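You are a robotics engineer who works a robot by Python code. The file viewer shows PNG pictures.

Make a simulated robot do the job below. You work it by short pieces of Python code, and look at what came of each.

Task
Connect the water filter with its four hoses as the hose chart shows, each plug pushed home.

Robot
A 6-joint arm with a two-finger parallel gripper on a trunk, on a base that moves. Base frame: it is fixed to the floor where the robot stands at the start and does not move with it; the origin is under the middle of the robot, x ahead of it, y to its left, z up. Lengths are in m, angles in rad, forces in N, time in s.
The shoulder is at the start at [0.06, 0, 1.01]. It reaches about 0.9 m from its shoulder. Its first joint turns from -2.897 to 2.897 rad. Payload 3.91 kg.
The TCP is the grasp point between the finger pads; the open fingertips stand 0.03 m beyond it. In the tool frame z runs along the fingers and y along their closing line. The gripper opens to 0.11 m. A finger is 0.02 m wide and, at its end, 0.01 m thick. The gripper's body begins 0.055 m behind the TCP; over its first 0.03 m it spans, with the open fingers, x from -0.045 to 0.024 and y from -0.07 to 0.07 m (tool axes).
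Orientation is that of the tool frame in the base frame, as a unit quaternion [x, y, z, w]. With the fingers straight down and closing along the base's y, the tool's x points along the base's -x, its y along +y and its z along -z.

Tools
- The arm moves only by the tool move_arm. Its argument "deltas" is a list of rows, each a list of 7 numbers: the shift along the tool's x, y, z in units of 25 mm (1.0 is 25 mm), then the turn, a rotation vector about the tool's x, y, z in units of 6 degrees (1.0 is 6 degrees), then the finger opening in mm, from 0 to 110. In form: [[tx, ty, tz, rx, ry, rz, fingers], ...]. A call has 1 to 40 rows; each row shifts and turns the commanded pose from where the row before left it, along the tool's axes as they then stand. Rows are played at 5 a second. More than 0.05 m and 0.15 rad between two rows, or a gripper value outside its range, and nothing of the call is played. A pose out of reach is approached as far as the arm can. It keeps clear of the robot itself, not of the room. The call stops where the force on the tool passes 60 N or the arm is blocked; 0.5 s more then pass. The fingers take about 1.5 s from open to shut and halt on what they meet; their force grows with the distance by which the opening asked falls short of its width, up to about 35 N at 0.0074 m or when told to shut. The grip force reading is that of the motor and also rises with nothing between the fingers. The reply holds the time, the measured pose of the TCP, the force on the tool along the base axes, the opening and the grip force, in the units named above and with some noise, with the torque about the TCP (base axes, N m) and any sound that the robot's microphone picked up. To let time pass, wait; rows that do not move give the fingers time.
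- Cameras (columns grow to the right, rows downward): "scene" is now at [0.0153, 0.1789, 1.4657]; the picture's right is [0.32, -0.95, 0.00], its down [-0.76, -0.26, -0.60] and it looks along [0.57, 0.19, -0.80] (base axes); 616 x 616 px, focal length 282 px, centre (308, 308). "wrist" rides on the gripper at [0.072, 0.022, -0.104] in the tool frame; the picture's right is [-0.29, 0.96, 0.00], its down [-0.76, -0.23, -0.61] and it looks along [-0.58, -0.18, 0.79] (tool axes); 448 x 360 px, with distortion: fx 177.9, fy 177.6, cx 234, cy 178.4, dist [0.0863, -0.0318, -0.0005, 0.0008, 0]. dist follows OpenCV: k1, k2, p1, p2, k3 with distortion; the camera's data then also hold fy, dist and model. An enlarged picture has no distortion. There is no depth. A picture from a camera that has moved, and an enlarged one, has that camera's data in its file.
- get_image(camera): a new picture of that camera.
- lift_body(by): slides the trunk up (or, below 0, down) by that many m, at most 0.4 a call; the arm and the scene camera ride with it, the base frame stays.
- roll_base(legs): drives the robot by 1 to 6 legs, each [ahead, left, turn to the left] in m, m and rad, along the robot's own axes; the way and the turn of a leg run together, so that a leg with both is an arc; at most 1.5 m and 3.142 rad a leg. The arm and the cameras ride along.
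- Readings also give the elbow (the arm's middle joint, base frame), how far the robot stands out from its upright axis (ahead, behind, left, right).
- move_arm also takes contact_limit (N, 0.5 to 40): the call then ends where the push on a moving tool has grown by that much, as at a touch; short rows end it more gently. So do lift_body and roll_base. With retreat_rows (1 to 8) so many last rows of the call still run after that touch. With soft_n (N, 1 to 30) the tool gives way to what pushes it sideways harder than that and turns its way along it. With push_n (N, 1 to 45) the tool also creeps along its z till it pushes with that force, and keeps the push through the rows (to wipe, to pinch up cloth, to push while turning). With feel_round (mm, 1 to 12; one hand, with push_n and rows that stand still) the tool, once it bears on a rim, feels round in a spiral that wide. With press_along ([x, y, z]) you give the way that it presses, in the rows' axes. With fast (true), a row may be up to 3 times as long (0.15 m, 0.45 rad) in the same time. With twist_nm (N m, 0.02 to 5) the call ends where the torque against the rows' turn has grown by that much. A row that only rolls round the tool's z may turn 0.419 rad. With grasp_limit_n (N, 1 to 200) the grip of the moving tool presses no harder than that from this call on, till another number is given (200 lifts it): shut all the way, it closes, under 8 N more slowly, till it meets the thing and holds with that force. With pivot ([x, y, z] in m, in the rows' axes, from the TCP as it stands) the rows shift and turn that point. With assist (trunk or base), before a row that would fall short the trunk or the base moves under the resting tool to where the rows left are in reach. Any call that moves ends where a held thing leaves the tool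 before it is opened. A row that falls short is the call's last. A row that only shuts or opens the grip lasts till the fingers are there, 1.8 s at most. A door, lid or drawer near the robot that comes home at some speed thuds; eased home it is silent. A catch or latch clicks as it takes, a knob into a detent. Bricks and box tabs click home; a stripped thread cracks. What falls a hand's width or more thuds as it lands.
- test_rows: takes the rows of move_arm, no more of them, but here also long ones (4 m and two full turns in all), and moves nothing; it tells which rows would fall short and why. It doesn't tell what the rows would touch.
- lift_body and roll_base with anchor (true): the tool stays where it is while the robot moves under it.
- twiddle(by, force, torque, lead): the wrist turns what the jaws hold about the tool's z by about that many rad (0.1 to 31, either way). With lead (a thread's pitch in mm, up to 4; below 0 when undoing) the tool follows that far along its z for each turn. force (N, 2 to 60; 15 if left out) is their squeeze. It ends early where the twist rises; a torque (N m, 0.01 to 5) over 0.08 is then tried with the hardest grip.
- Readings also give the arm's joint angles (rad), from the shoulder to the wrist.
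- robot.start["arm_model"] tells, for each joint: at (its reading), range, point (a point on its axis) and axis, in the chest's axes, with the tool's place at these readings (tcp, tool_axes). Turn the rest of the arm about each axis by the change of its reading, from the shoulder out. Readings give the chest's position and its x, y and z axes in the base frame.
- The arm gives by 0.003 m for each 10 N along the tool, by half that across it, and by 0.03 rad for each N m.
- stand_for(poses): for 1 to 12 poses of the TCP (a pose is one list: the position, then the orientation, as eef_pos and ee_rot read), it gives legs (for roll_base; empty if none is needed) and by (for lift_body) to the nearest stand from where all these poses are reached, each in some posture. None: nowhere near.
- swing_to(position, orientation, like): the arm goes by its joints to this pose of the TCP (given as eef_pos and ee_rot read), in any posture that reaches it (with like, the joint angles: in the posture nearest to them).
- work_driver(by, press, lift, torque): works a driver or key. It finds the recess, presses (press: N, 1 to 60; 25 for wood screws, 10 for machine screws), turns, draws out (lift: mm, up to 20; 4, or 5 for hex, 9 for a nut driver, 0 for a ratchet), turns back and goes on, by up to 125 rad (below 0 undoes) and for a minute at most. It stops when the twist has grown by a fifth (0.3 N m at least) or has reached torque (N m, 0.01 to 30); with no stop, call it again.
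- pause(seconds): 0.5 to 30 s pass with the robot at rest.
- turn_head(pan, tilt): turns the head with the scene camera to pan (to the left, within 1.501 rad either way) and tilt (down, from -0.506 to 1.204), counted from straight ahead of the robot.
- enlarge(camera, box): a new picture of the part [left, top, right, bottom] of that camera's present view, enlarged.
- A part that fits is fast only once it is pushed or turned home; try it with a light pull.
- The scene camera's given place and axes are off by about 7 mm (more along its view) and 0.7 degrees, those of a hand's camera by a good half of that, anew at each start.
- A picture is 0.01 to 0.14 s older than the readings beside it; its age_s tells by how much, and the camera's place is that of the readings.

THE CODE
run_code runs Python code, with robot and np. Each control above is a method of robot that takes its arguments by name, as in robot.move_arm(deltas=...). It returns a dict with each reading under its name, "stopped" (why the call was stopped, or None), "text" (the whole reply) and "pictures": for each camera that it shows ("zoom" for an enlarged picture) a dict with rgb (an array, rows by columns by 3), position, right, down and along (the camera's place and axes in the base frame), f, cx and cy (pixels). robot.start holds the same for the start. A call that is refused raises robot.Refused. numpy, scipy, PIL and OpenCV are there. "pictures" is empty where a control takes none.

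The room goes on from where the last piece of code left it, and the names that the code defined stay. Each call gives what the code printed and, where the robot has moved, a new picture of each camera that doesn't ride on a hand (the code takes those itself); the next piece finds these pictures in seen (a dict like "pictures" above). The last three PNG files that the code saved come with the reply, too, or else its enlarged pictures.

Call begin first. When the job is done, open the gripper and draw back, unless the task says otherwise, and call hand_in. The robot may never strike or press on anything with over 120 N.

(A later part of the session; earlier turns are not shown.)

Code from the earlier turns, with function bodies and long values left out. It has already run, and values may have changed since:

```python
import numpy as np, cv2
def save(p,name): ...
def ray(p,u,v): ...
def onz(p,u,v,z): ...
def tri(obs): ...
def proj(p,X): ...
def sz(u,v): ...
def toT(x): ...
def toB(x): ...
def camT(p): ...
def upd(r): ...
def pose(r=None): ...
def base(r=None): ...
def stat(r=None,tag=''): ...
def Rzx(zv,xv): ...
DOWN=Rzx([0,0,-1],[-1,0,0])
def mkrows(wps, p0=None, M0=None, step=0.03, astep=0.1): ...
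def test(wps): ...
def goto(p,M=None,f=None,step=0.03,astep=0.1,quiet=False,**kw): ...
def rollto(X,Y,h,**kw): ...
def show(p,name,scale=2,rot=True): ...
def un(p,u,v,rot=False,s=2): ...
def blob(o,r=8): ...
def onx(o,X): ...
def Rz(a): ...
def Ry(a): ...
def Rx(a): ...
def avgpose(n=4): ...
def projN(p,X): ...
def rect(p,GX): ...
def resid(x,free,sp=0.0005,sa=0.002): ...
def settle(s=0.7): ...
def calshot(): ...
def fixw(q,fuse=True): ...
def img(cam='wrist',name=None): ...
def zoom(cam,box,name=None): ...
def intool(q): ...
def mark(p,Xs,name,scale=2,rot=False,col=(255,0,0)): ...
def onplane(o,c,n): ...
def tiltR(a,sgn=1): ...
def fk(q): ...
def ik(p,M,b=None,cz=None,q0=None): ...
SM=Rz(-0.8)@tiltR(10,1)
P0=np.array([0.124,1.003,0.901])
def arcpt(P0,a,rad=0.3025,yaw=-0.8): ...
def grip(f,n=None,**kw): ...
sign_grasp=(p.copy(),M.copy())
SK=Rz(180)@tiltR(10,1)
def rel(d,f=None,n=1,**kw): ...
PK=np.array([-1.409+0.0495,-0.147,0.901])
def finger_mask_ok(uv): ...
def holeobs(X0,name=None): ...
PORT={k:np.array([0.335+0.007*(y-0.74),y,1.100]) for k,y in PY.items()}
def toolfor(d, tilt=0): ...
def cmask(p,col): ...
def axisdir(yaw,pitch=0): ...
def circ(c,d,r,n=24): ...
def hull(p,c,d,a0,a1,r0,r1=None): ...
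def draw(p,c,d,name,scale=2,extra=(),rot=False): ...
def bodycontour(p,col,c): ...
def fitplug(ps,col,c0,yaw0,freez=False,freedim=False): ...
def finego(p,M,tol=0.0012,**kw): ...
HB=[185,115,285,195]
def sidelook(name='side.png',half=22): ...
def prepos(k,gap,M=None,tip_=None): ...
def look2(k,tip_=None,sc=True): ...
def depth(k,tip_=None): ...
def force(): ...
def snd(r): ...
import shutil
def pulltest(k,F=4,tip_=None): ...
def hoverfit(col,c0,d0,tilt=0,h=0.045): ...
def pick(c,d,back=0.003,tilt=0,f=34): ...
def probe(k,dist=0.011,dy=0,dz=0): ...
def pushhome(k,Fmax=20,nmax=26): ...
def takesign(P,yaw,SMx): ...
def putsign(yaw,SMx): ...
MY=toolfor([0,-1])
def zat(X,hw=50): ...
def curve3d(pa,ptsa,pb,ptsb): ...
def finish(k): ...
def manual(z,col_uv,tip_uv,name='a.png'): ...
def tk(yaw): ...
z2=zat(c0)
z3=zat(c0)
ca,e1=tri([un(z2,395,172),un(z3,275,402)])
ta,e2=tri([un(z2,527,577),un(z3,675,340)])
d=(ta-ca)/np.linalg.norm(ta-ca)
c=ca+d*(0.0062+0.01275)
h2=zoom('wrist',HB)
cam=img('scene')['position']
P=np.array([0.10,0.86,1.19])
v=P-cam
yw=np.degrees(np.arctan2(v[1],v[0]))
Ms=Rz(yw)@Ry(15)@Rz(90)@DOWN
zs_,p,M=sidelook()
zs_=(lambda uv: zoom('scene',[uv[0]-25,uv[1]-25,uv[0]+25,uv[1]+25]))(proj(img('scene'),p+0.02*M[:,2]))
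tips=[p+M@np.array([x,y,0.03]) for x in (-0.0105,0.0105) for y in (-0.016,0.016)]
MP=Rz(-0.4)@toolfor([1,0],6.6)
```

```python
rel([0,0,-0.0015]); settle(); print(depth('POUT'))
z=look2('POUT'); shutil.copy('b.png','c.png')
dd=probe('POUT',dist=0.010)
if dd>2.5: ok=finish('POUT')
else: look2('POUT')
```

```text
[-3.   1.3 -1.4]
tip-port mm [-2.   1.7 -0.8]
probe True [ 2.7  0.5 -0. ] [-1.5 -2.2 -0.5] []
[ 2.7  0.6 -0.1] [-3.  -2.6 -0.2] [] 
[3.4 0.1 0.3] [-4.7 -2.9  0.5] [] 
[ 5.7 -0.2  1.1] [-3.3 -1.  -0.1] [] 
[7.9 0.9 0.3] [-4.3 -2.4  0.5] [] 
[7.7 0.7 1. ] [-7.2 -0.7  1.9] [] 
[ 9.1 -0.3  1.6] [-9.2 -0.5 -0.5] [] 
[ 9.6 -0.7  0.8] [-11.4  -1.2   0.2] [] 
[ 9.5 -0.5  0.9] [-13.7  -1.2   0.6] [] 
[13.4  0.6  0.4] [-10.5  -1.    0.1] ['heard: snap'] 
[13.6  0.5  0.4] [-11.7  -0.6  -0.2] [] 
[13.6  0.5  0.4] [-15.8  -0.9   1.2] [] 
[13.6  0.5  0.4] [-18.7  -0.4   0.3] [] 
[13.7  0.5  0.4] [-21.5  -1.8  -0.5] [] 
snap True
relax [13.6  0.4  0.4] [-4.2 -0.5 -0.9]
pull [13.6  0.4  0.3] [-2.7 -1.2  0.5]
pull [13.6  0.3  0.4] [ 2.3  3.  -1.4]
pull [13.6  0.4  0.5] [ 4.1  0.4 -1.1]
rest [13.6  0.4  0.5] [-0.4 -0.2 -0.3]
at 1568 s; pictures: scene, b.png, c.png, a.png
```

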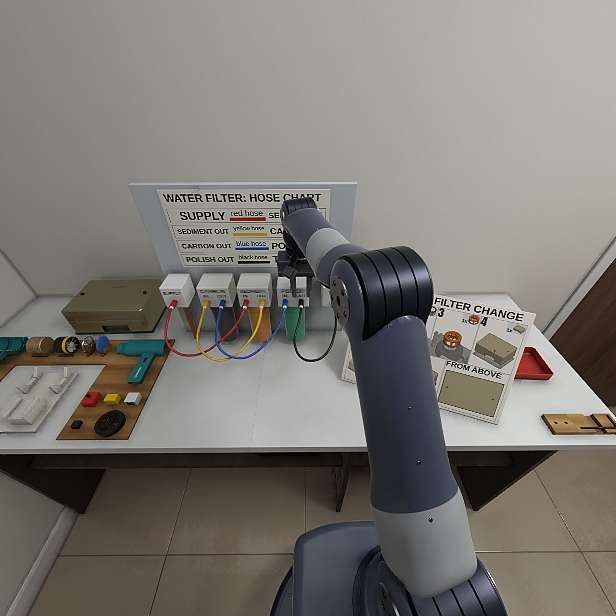

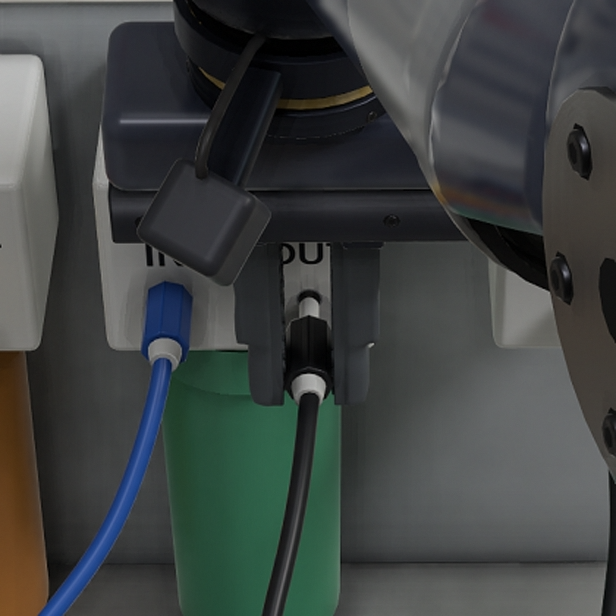

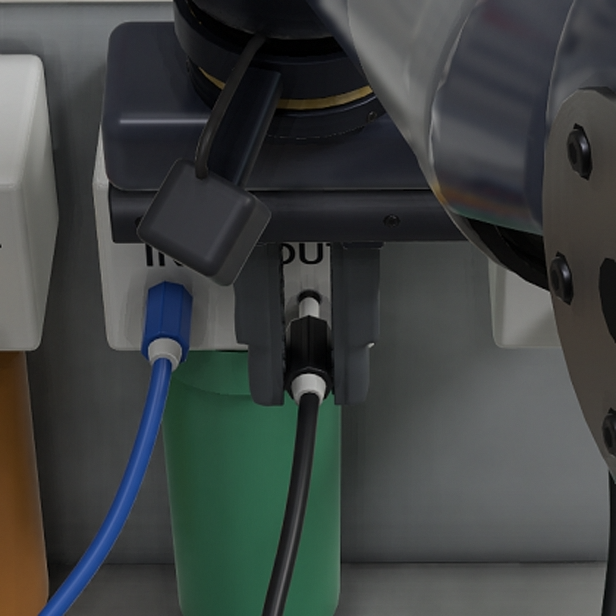

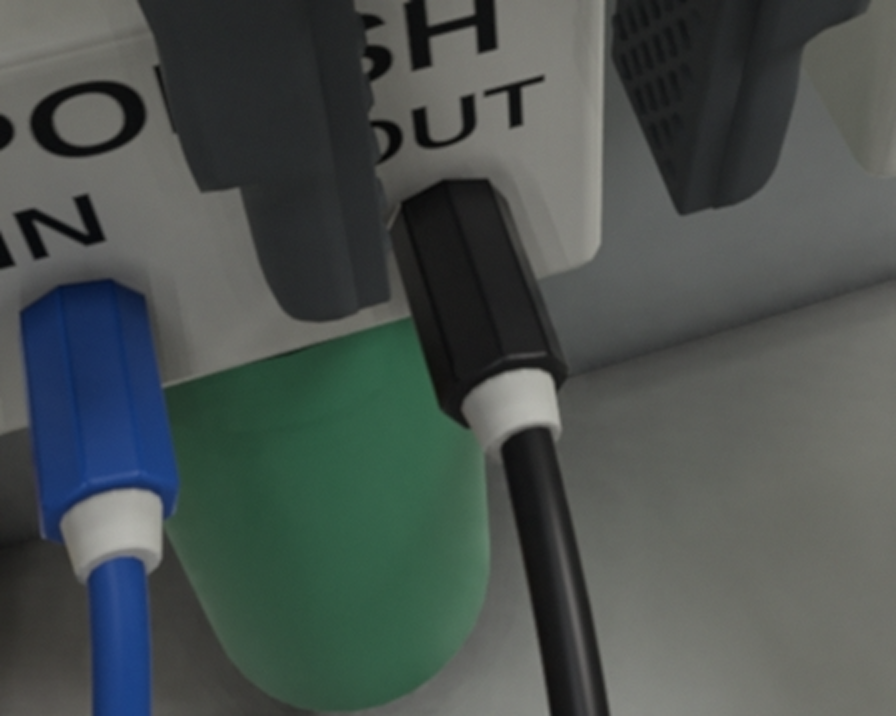

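```python
goto([0.24,0.90,1.21],DOWN,f=110)
rollto(-0.33,0.90,0.0)
goto([0.25,1.17,1.20],MY)
tiles=[]
for Y,ks in ((1.19,['SUP']),(1.08,['CIN','COUT']),(0.965,['SIN','SOUT']),(0.85,['PIN','POUT']),(0.815,['TAP'])):
    goto([0.305,Y-0.04 if Y>0.82 else Y,1.20],MY,quiet=True,contact_limit=5,step=0.02); settle()
    for k in ks:
        z=zat(PORT[k]-[0.012,0,0],30); t=z['rgb'].copy(); cv2.putText(t,k,(5,25),cv2.FONT_HERSHEY_SIMPLEX,0.9,(255,0,255),2); tiles.append(t[:358,:448])
save(np.vstack([np.hstack(tiles[:4]),np.hstack(tiles[4:])]),'a.png')
goto([0.2,0.9,1.22],MY); goto([0.17,1.0,1.22],DOWN); settle()
l1=img('wrist'); show(l1,'b.png',rot=False)
goto([0.17,0.87,1.22],DOWN); settle()
l2=img('wrist'); show(l2,'c.png',rot=False)
```

```text
p [0.2406 0.8999 1.212 ] z [-0.003 -0.003 -1.   ] x [-1.    -0.002  0.003] F [-0.3 -0.7  0.3] w 0.1098 gf 0.0 q [-0.44  0.74  0.    0.77  0.    1.63  0.43] stop None
base [-0.3307  0.8991 -0.0074] None
 p [0.2494 1.167  1.1997] z [-0.001  0.003 -1.   ] x [0.004 1.    0.003] F [ 0.6  0.2 -0.3] w 0.1098 gf 0.0 q [-0.48  0.83  0.    0.66  0.    1.65  2.05] stop None
 p [0.2003 0.9019 1.2216] z [ 0.002  0.003 -1.   ] x [-0.     1.     0.003] F [-1.2  0.   0. ] w 0.1098 gf 0.1 q [-0.01  0.47  0.    1.17  0.    1.51  1.57] stop None
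 p [0.1687 0.998  1.2212] z [-0.008 -0.002 -1.   ] x [-1.     0.     0.008] F [0.  0.7 0.3] w 0.1098 gf 0.1 q [-0.23  0.42  0.    1.24  0.    1.49  0.22] stop None
 p [0.1693 0.8711 1.2187] z [-0.003  0.003 -1.   ] x [-1.     0.     0.003] F [-0.4 -0.8 -0.6] w 0.1098 gf 0.0 q [ 0.06  0.39  0.    1.28  0.    1.47 -0.07] stop None
at 1606 s; pictures: scene, a.png, b.png, c.png
```

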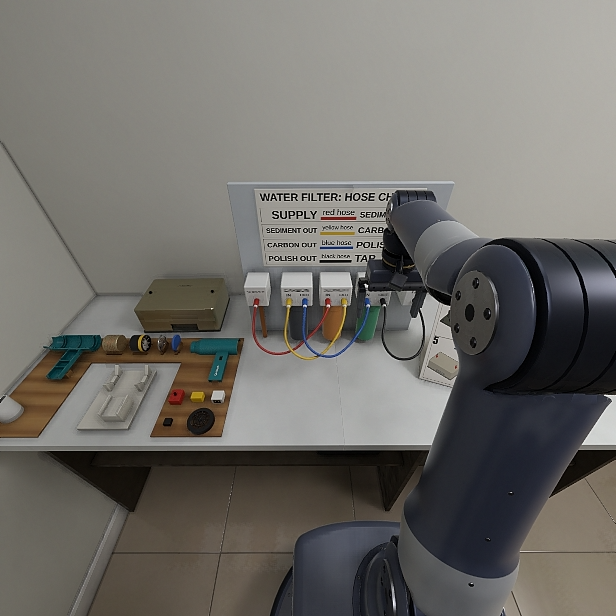

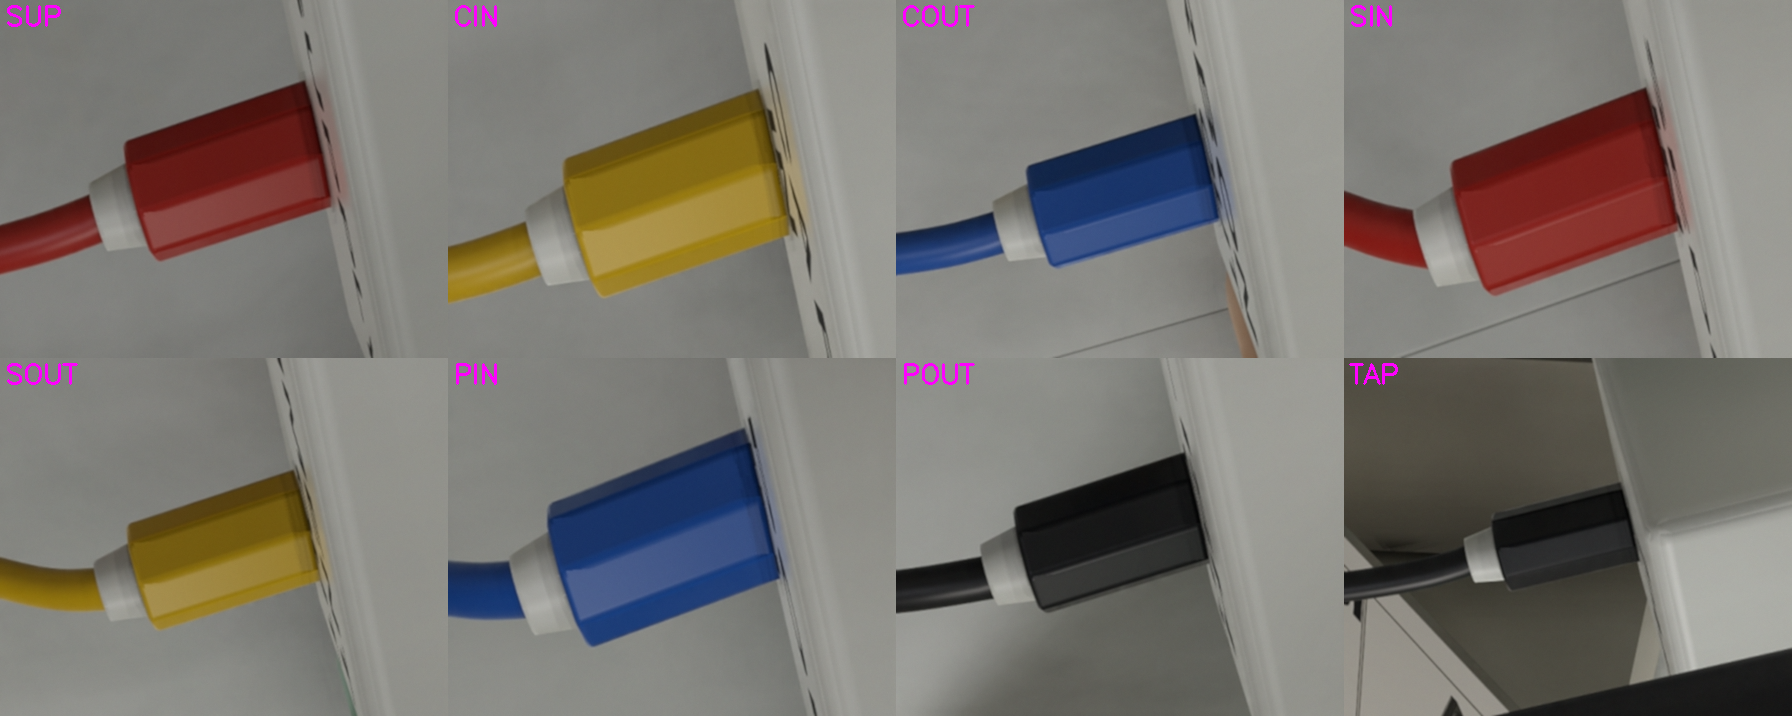

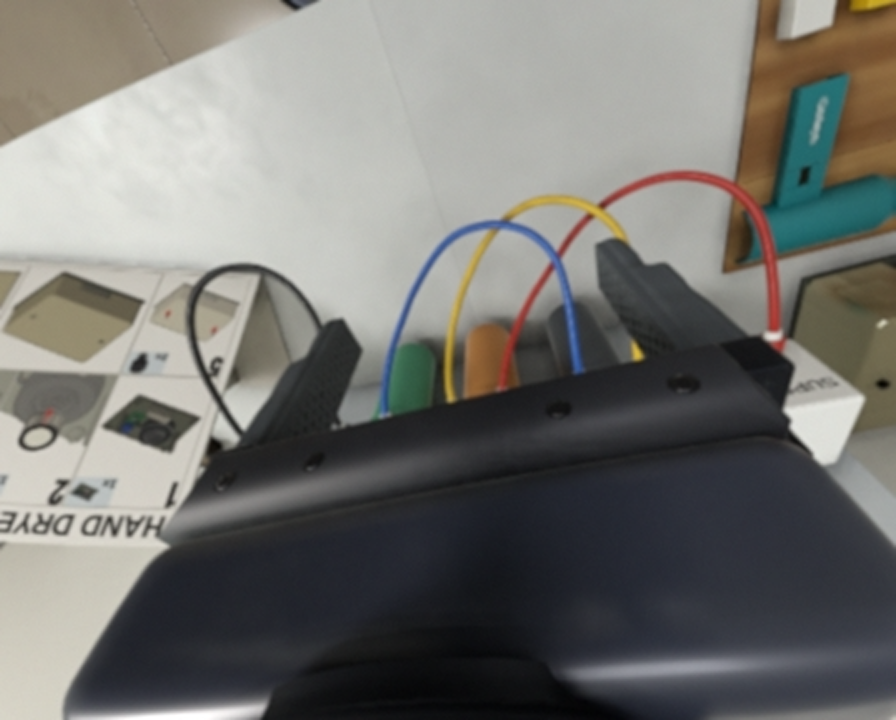

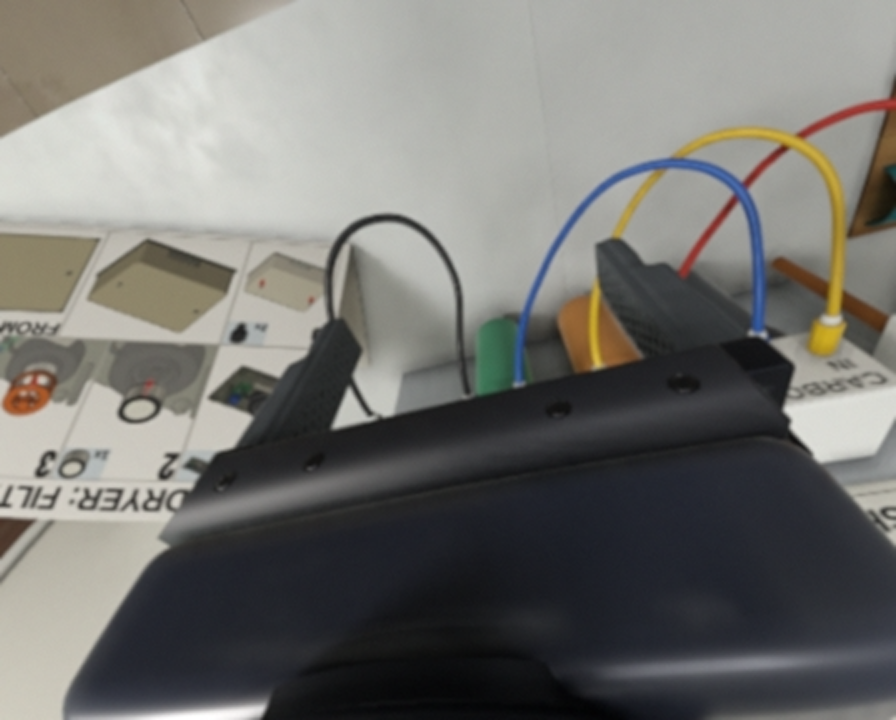

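```python
for nm,a,b_ in (('red',(680,175),(890,103)),('yellow',(555,200),(750,132)),('blue',(495,224),(675,163)),('black',(240,268),(385,217))):
    print(nm,tri([un(l1,*a),un(l2,*b_)]))
goto([0.05,0.90,1.27],DOWN,f=50)
upd(robot.roll_base(legs=[[-0.33,0,0],[0,0,1.57]])); print(base())
rollto(-0.66,-0.147,3.1416)
rollto(-0.95,-0.147,3.1416)
topK=arcpt(PK,29.6,yaw=180)
goto([-1.40,-0.147,1.26],SK)
goto(topK-0.05*SK[:,2],SK); settle()
w=img('wrist'); mark(w,[topK+[0,y,0] for y in (0.2,0.1,0.05,0,-0.05)],'w.png')
```

```text
red (array([0.1971, 1.1552, 1.0307]), [0.0009, 0.0009])
yellow (array([0.1831, 1.0641, 1.0403]), [0.0002, 0.0002])
blue (array([0.1847, 1.0165, 1.0455]), [0.0005, 0.0005])
black (array([0.1536, 0.8143, 1.0583]), [0.0006, 0.0006])
 p [0.053  0.8994 1.2701] z [-0.001 -0.002 -1.   ] x [-1.    -0.008  0.001] F [-0.2 -0.5 -0.3] w 0.0503 gf 0.0 q [-0.01  0.05  0.    1.52 -0.    1.57 -0.01] stop None
[-0.6578  0.904   1.5406]
base [-0.6506 -0.1533  3.1586] None
base [-0.9528 -0.1473  3.1626] None
 p [-1.3994 -0.1465  1.2578] z [ 0.174  0.003 -0.985] x [-0.    -1.    -0.003] F [ 0.5  0.5 -0.2] w 0.0503 gf 0.0 q [ 0.03  0.32  0.    1.26 -0.    1.73  1.56] stop None
 p [-1.516  -0.1463  1.2137] z [ 0.174  0.003 -0.985] x [-0.    -1.    -0.003] F [-0.2  0.1  0.4] w 0.0503 gf 0.0 q [ 0.03  0.67  0.    0.9  -0.    1.75  1.56] stop None
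at 1632 s; pictures: scene, w.png
```

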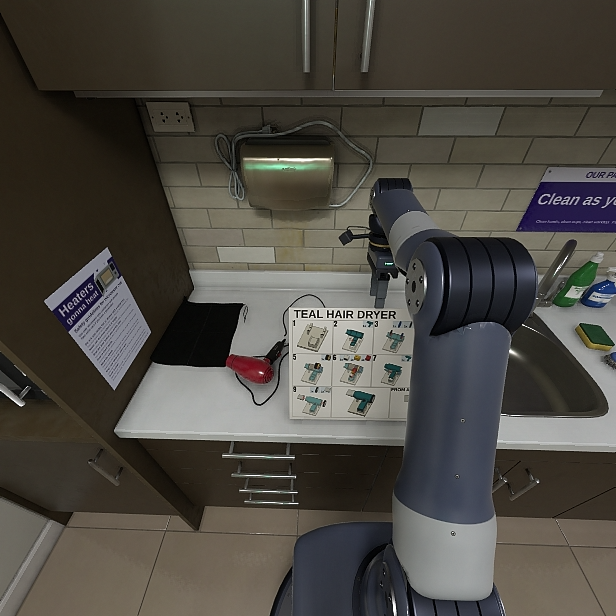

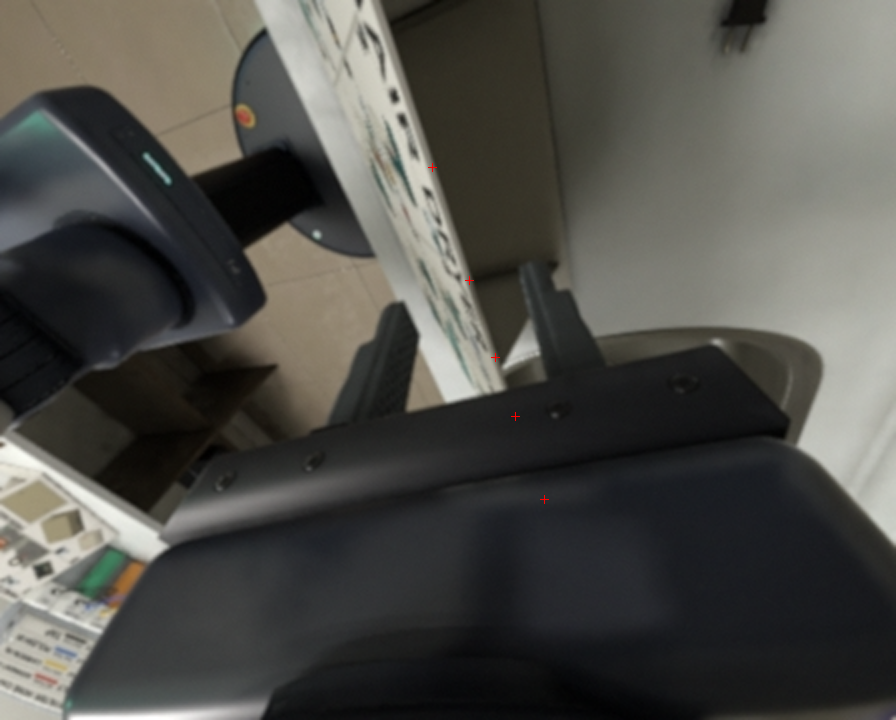

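```python
import inspect
stat()
print(PK,SK,SM,P0,sign_grasp)
img('wrist','w.png'); img('scene','s.png')
```

```text
 p [-1.5162 -0.1468  1.2141] z [ 0.174  0.003 -0.985] x [-0.    -1.    -0.003] F [0.1 0.5 0.9] w 0.0503 gf 0.1 q [ 0.03  0.67  0.    0.9  -0.    1.75  1.56] stop None
[-1.3595 -0.147   0.901 ] [[-0.     -0.9848  0.1736]
 [-1.      0.     -0.    ]
 [ 0.     -0.1736 -0.9848]] [[ 0.014   0.9847 -0.1736]
 [ 0.9999 -0.0138  0.0024]
 [ 0.     -0.1736 -0.9848]] [0.124 1.003 0.901] (array([0.1733, 1.0028, 1.1879]), array([[ 0.0136,  0.9843, -0.176 ],
       [ 0.9999, -0.0139, -0.0007],
       [-0.0032, -0.1759, -0.9844]]))
at 1632 s; pictures: w.png, s.png
```

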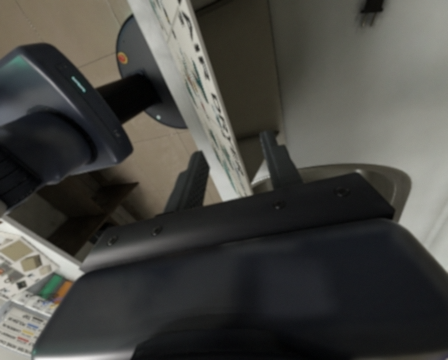

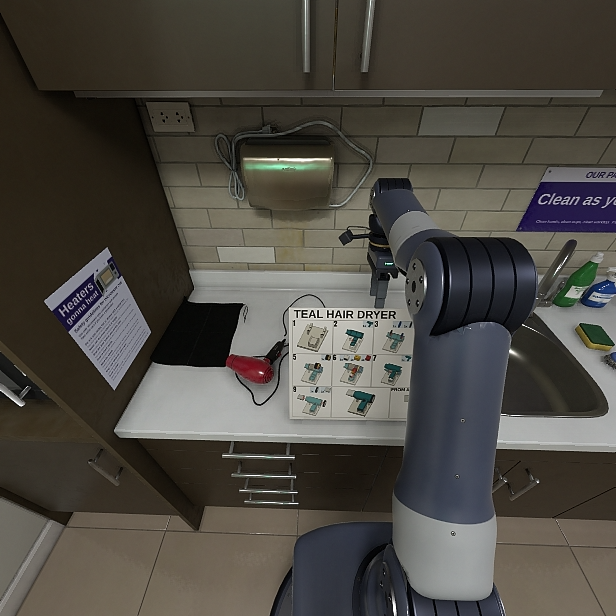

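```python
pk,Mk=takesign(PK,180,SK)
print(pk, force())
img('wrist','w.png'); img('scene','s.png')
```

```text
p [-1.5093 -0.1475  1.1536] z [ 0.175 -0.007 -0.984] x [ 0.002 -1.     0.007] F [0.2 0.9 0.5] w 0.0503 gf 0.1 q [0.03 0.68 0.   1.06 0.   1.58 1.56] stop None
 p [-1.4089 -0.1467  1.1893] z [ 0.178  0.    -0.984] x [-0.007 -1.    -0.002] F [-0.4 -0.  -0.4] w 0.0504 gf 0.1 q [ 0.03  0.38  0.    1.4  -0.    1.54  1.57] stop None
 p [-1.4084 -0.1466  1.1889] z [ 0.178 -0.002 -0.984] x [-0.005 -1.     0.001] F [ 0.1 -0.3  0.3] w 0.0031 gf 34.8 q [0.03 0.38 0.   1.4  0.   1.54 1.56] stop None
 p [-1.4076 -0.1479  1.2148] z [ 0.172  0.002 -0.985] x [ 0.002 -1.    -0.002] F [ 0.   0.  -2.2] w 0.0031 gf 35.4 q [ 0.03  0.36  0.    1.34 -0.    1.61  1.56] stop None
 p [-1.4078 -0.1479  1.2146] z [ 0.172  0.002 -0.985] x [ 0.002 -1.    -0.002] F [-0.6 -0.1 -2.5] w 0.0031 gf 35.2 q [ 0.03  0.36  0.    1.34 -0.    1.61  1.56] stop None
[-1.4084 -0.1466  1.1889] [-0.6 -0.1 -2.5]
at 1646 s; pictures: scene, w.png, s.png
```

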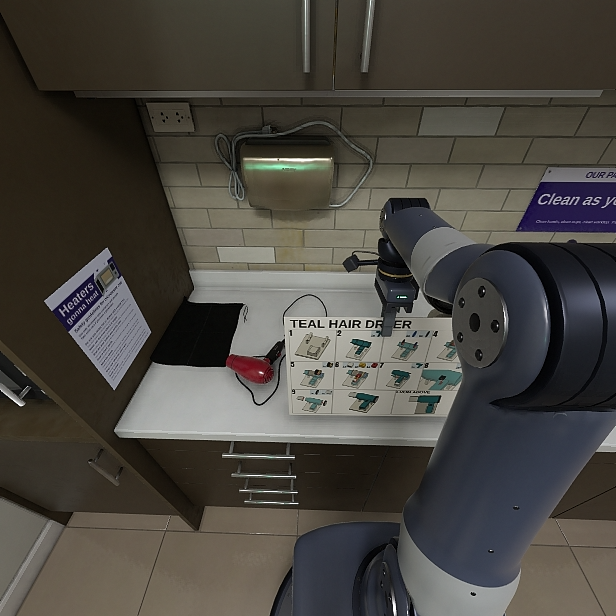

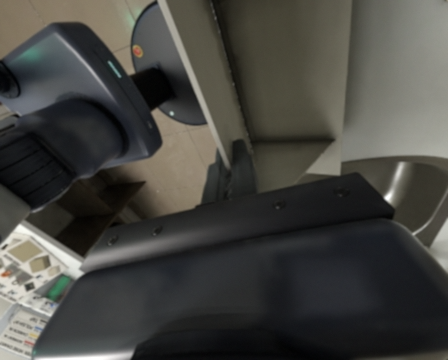

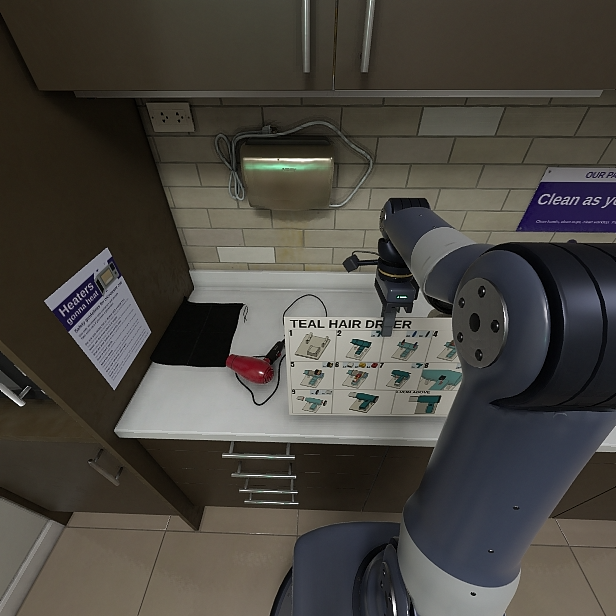

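```python
goto([-1.37,-0.147,1.25],SK,step=0.008); settle(); stat()
r=upd(robot.roll_base(legs=[[-0.29,0,0]])); print(base(),r['stopped']); stat()
img('wrist','w.png'); img('scene','s.png')
```

```text
p [-1.3687 -0.1477  1.2486] z [ 0.172  0.002 -0.985] x [ 0.002 -1.    -0.002] F [-0.1 -1.1 -3. ] w 0.0031 gf 34.6 q [ 0.03  0.24  0.    1.39 -0.    1.69  1.56] stop None
 p [-1.3688 -0.1476  1.2485] z [ 0.172  0.002 -0.985] x [ 0.002 -1.    -0.002] F [-0.2  0.4 -2.5] w 0.0031 gf 34.6 q [ 0.03  0.24  0.    1.39 -0.    1.69  1.56] stop None
[-0.6601 -0.1452  3.1666] None
 p [-1.0791 -0.1413  1.2495] z [ 0.17   0.004 -0.985] x [ 0.007 -1.    -0.003] F [-0.  -0.4 -2.5] w 0.0031 gf 34.4 q [ 0.03  0.24  0.    1.39 -0.    1.69  1.56] stop None
at 1651 s; pictures: scene, w.png, s.png
```

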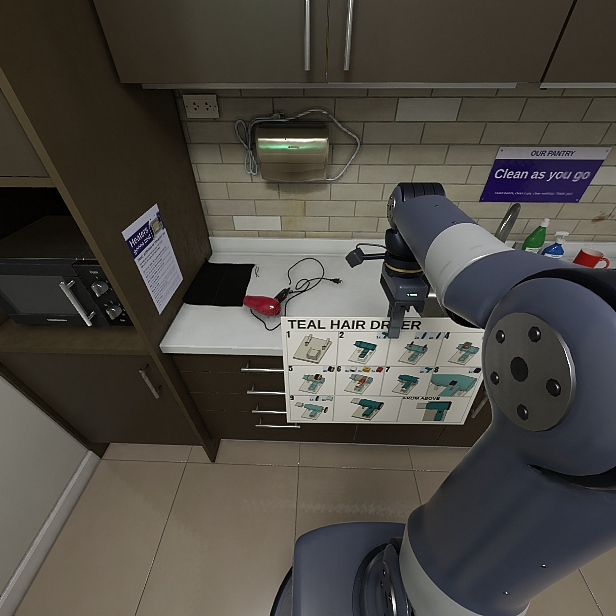

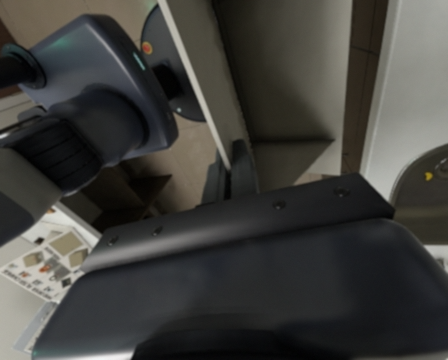

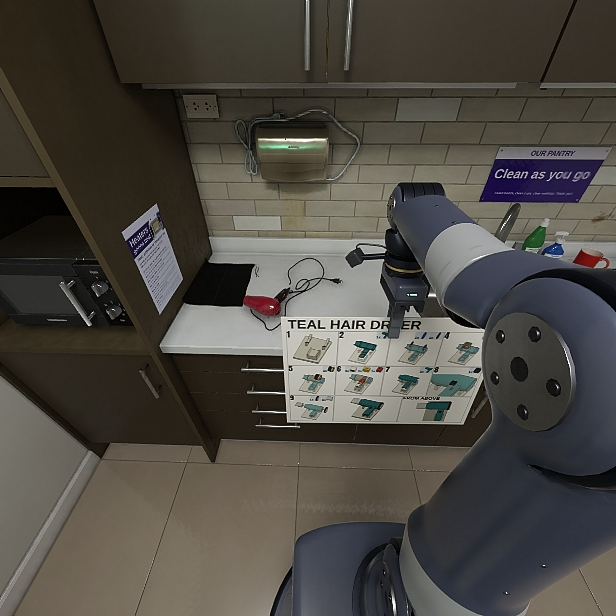

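```python
r=upd(robot.roll_base(legs=[[0,0,float(np.pi/2-base()[2])]])); print(base(),r['stopped']); stat()
img('scene','s.png')
```

```text
[-0.6623 -0.142   1.5496] None
 p [-0.6436  0.2738  1.2497] z [-0.003 -0.169 -0.986] x [-0.999  0.038 -0.003] F [-0.7  0.4 -2.7] w 0.0031 gf 34.9 q [ 0.03  0.24  0.    1.39 -0.    1.69  1.56] stop None
at 1655 s; pictures: scene, s.png
```

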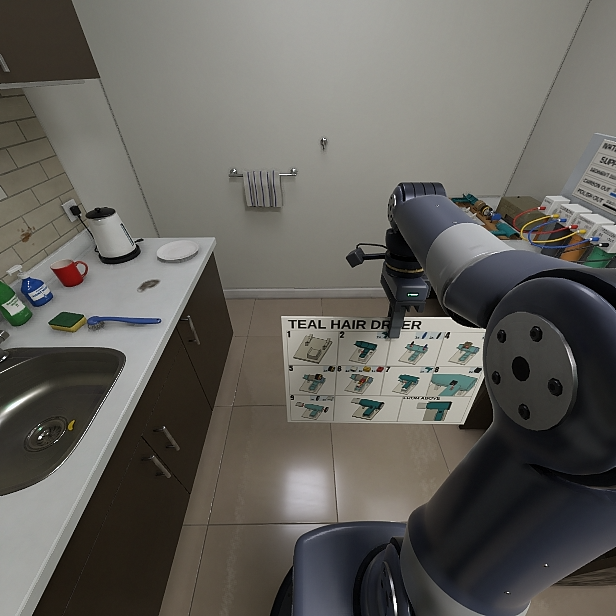

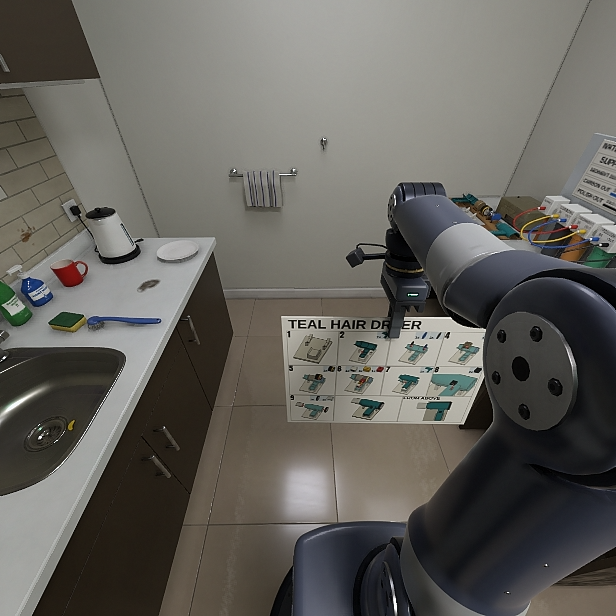

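```python
s=img('scene')
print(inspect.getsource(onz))
wall=onz(s,(300,298),0.0) if True else None
print(wall)
```

```text
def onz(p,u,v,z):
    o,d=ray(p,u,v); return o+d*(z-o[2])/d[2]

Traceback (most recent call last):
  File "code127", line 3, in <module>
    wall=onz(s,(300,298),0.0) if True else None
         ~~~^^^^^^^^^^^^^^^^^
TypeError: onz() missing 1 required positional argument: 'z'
at 1655 s; pictures: none, as the robot has not moved
```

```python
wall=onz(s,300,298,0.0); print(wall)
if wall[1]>1.85:
    rollto(-0.66,1.0,0.0); stat()
    img('scene','s.png')
```

```text
[-0.8475  1.9506  0.    ]
base [-0.6705  1.0087 -0.0074] None
 p [-0.2521  0.9951  1.2497] z [-0.171  0.005 -0.985] x [ 0.028  1.    -0.   ] F [-0.6  0.1 -3.5] w 0.0031 gf 34.9 q [ 0.03  0.24  0.    1.39 -0.    1.69  1.56] stop None
at 1664 s; pictures: scene, s.png
```

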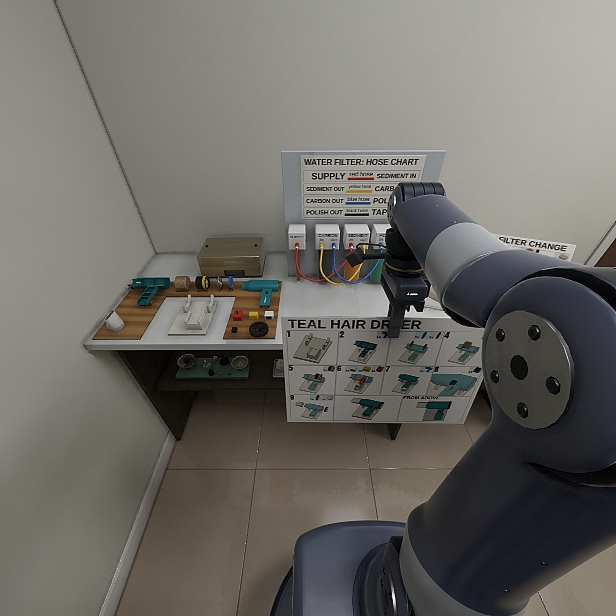

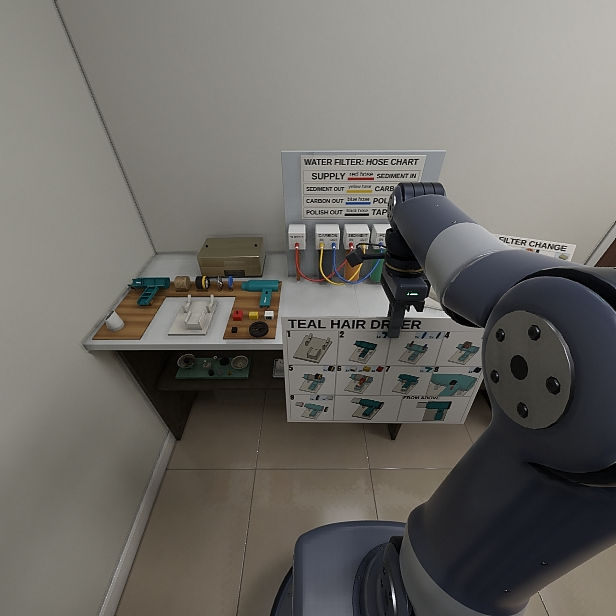

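```python
rollto(-0.42,1.0,0.0); stat()
s=img('scene','s.png')
zoom('scene',[250,100,470,320],'z.png')
img('wrist','w.png')
```

```text
base [-0.4224  1.0016 -0.0084] None
 p [-0.0053  0.989   1.2499] z [-0.17   0.002 -0.985] x [ 0.024  1.    -0.003] F [ 0.2  0.  -2.4] w 0.0031 gf 35.4 q [ 0.03  0.24  0.    1.39 -0.    1.69  1.56] stop None
at 1666 s; pictures: scene, s.png, z.png, w.png
```

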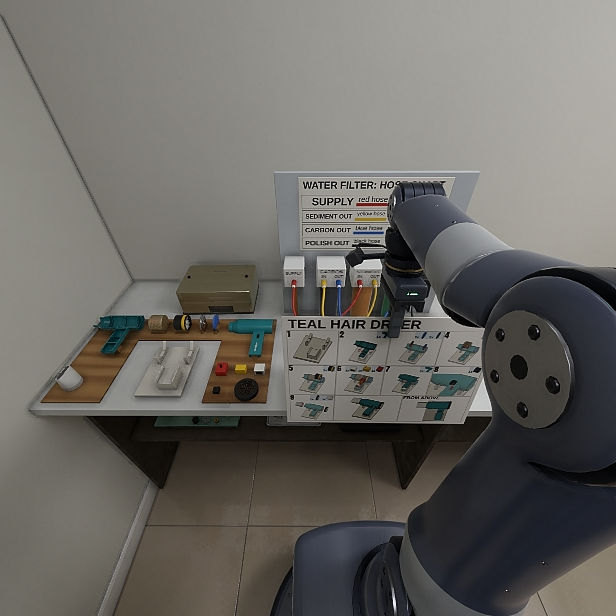

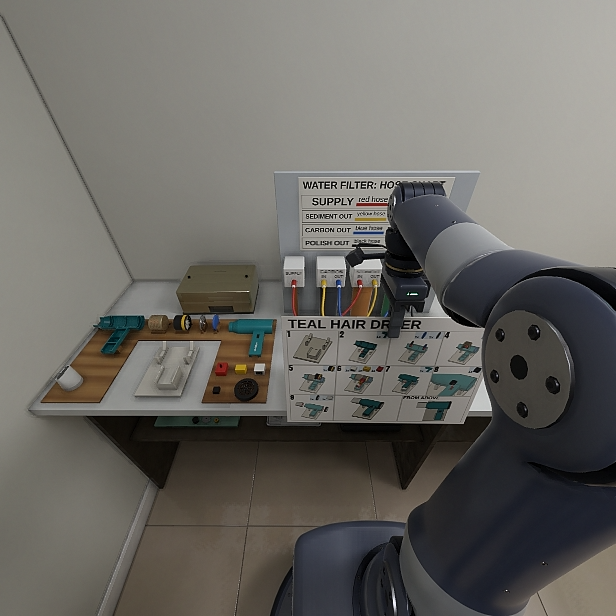

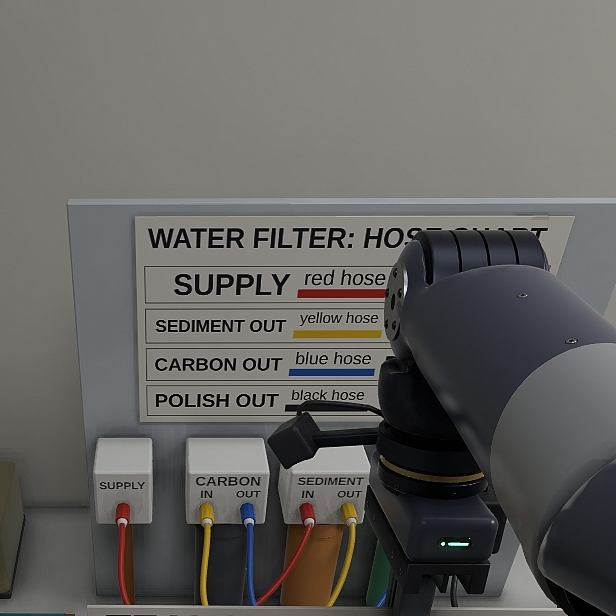

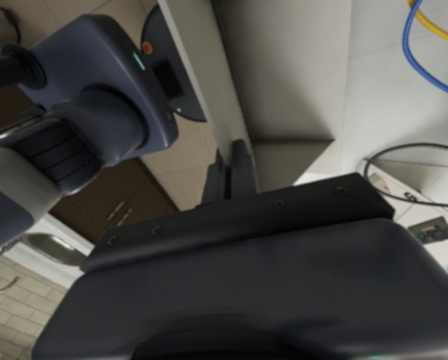

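```python
w=img('wrist'); p,M=pose()
yaw=np.degrees(np.arctan2(-M[0,0],M[1,0])); print('yaw',yaw)
Pv=p-Rz(yaw)@np.array([0.0495,0,0.288]); print('pivot',Pv)
a=np.radians(19.8)
nb=Rz(yaw)@np.array([-np.sin(a),0,np.cos(a)]); ub=Rz(yaw)@np.array([np.cos(a),0,np.sin(a)]); vy=Rz(yaw)@np.array([0,1,0])
def onpl(pic,u,v,P,n):
    o,d=ray(pic,u,v); return o+d*np.dot(P-o,n)/np.dot(d,n)
for uv in [(335,142),(250,143),(352,5),(342,170)]:
    q=onpl(w,*uv,Pv,nb)-Pv; print(uv,'depth',q@ub,'y',q@vy)
z=zoom('wrist',[200,0,448,230],'z.png')
```

```text
yaw -1.3535738403186133
pivot [-0.0548  0.9902  0.9619]
(335, 142) depth 0.18183309953153942 y -0.13103856414936108
(250, 143) depth 0.002191783059195449 y -0.1282003649193772
(352, 5) depth 0.1928720921539598 y 0.056688348896755766
(342, 170) depth 0.19560483944554335 y -0.19695315791862528
at 1666 s; pictures: z.png
```

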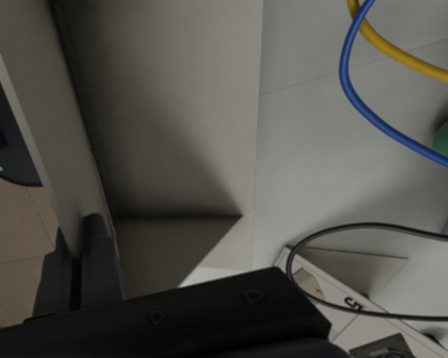

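```python
goto([-0.02,1.003,1.202],SM,step=0.008,contact_limit=4); settle(); stat()
r=upd(robot.roll_base(legs=[[0.09,0,0]],contact_limit=4)); print(base(),r['stopped']); settle(); stat()
img('wrist','w.png'); img('scene','s.png')
```

```text
p [-0.0224  1.0032  1.2019] z [-0.171  0.001 -0.985] x [ 0.014  1.    -0.002] F [-0.6  0.2 -2.7] w 0.0031 gf 35.0 q [-0.01  0.23  0.    1.54  0.    1.54  1.59] stop None
 p [-0.0228  1.0034  1.2021] z [-0.171  0.001 -0.985] x [ 0.014  1.    -0.002] F [ 0.2 -0.4 -2.4] w 0.0031 gf 34.7 q [-0.01  0.23  0.    1.55  0.    1.54  1.59] stop None
[-0.3348  1.0037 -0.0094] None
 p [0.067  1.0026 1.2008] z [-0.171  0.001 -0.985] x [ 0.014  1.    -0.002] F [ 0.5 -0.3 -2.7] w 0.0031 gf 35.1 q [-0.    0.23  0.    1.54  0.    1.54  1.59] stop None
at 1673 s; pictures: scene, w.png, s.png
```

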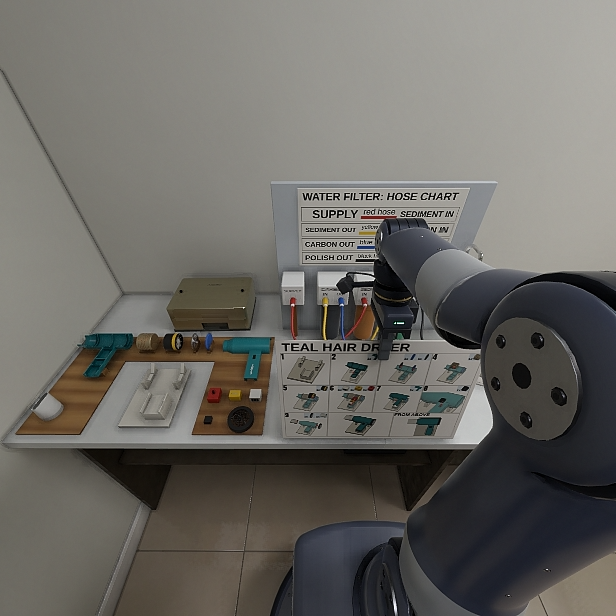

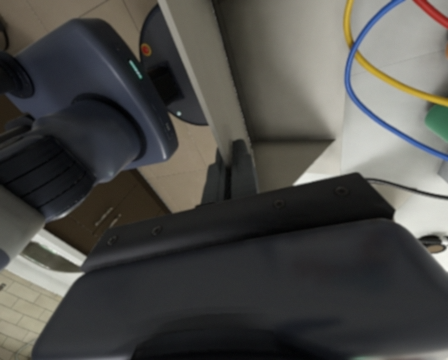

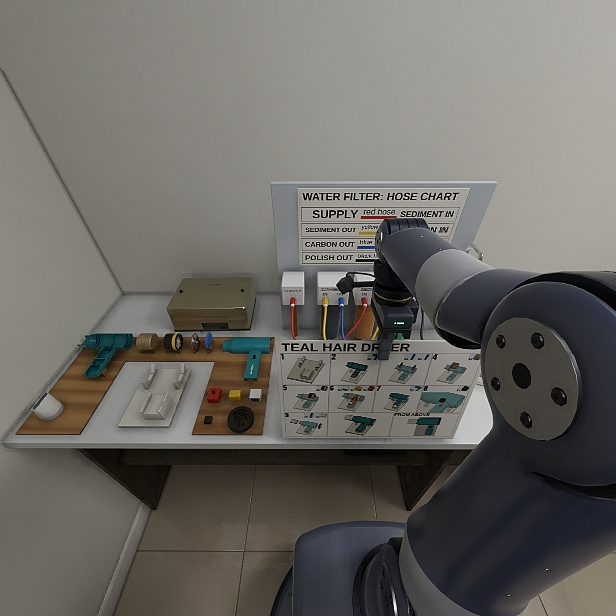

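```python
goto([0.11,1.003,1.198],SM,step=0.005,contact_limit=2.5); settle(); stat()
wa=img('wrist','w1.png')
goto([0.143,1.003,1.196],SM,step=0.004,contact_limit=2.5); settle(); stat()
wb=img('wrist','w.png'); img('scene','s.png')
```

```text
p [0.1102 1.003  1.1986] z [-0.173 -0.    -0.985] x [ 0.014  1.    -0.002] F [-0.7  0.3 -2.8] w 0.0031 gf 35.1 q [-0.01  0.34  0.    1.41  0.    1.56  1.59] stop None
 p [0.1097 1.0028 1.1987] z [-0.173 -0.    -0.985] x [ 0.014  1.    -0.002] F [-0.9 -0.2 -3. ] w 0.0031 gf 34.8 q [-0.01  0.34  0.    1.41  0.    1.56  1.59] stop None
 p [0.1463 1.0035 1.194 ] z [-0.178  0.    -0.984] x [ 0.014  1.    -0.002] F [-0.3 -0.1 -2.2] w 0.0031 gf 35.0 q [-0.01  0.44  0.    1.3   0.    1.58  1.59] stop None
 p [0.146  1.0035 1.1942] z [-0.175  0.001 -0.985] x [ 0.014  1.    -0.001] F [-0.   0.7 -3.5] w 0.0031 gf 34.9 q [-0.01  0.44  0.    1.3   0.    1.58  1.59] stop None
at 1679 s; pictures: scene, w1.png, w.png, s.png
```

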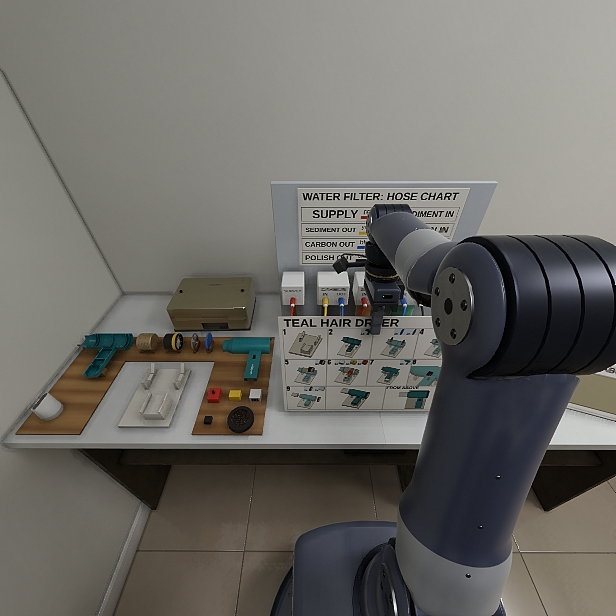

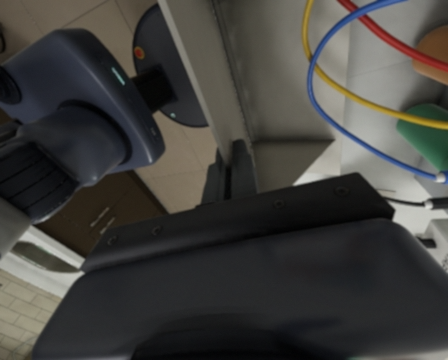

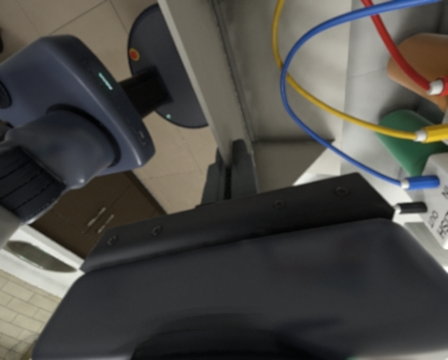

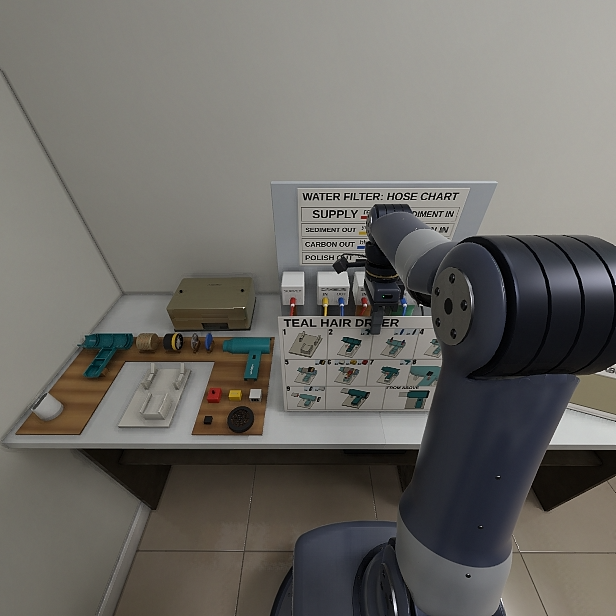

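```python
Pf=putsign(-0.8,SM); print('pivot',Pf,'offset',Pf-P0)
img('scene','s.png')
```

```text
p [0.1451 1.0031 1.1888] z [-0.177  0.004 -0.984] x [0.01  1.    0.003] F [-0.3  0.4 -1.3] w 0.0031 gf 34.7 q [-0.01  0.44  0.    1.31  0.    1.57  1.58] stop stopped in row 4: the force on the tool changed by as much as was asked; the commanded pose now lies on the row's line, as far along as the tool got
 p [0.1449 1.0028 1.1893] z [-0.18   0.004 -0.984] x [0.011 1.    0.002] F [-0.7  0.5  3.2] w 0.0031 gf 35.1 q [-0.    0.44  0.    1.31  0.    1.57  1.58] stop None
 p [0.2439 1.0021 1.1544] z [-0.161  0.009 -0.987] x [0.017 1.    0.007] F [-0.2 -0.4 -0.5] w 0.05 gf 0.1 q [-0.    0.73  0.    0.97  0.01  1.6   1.58] stop None
pivot [0.0954 1.0035 0.901 ] offset [-0.0286  0.0005  0.    ]
at 1693 s; pictures: scene, w.png, s.png
```

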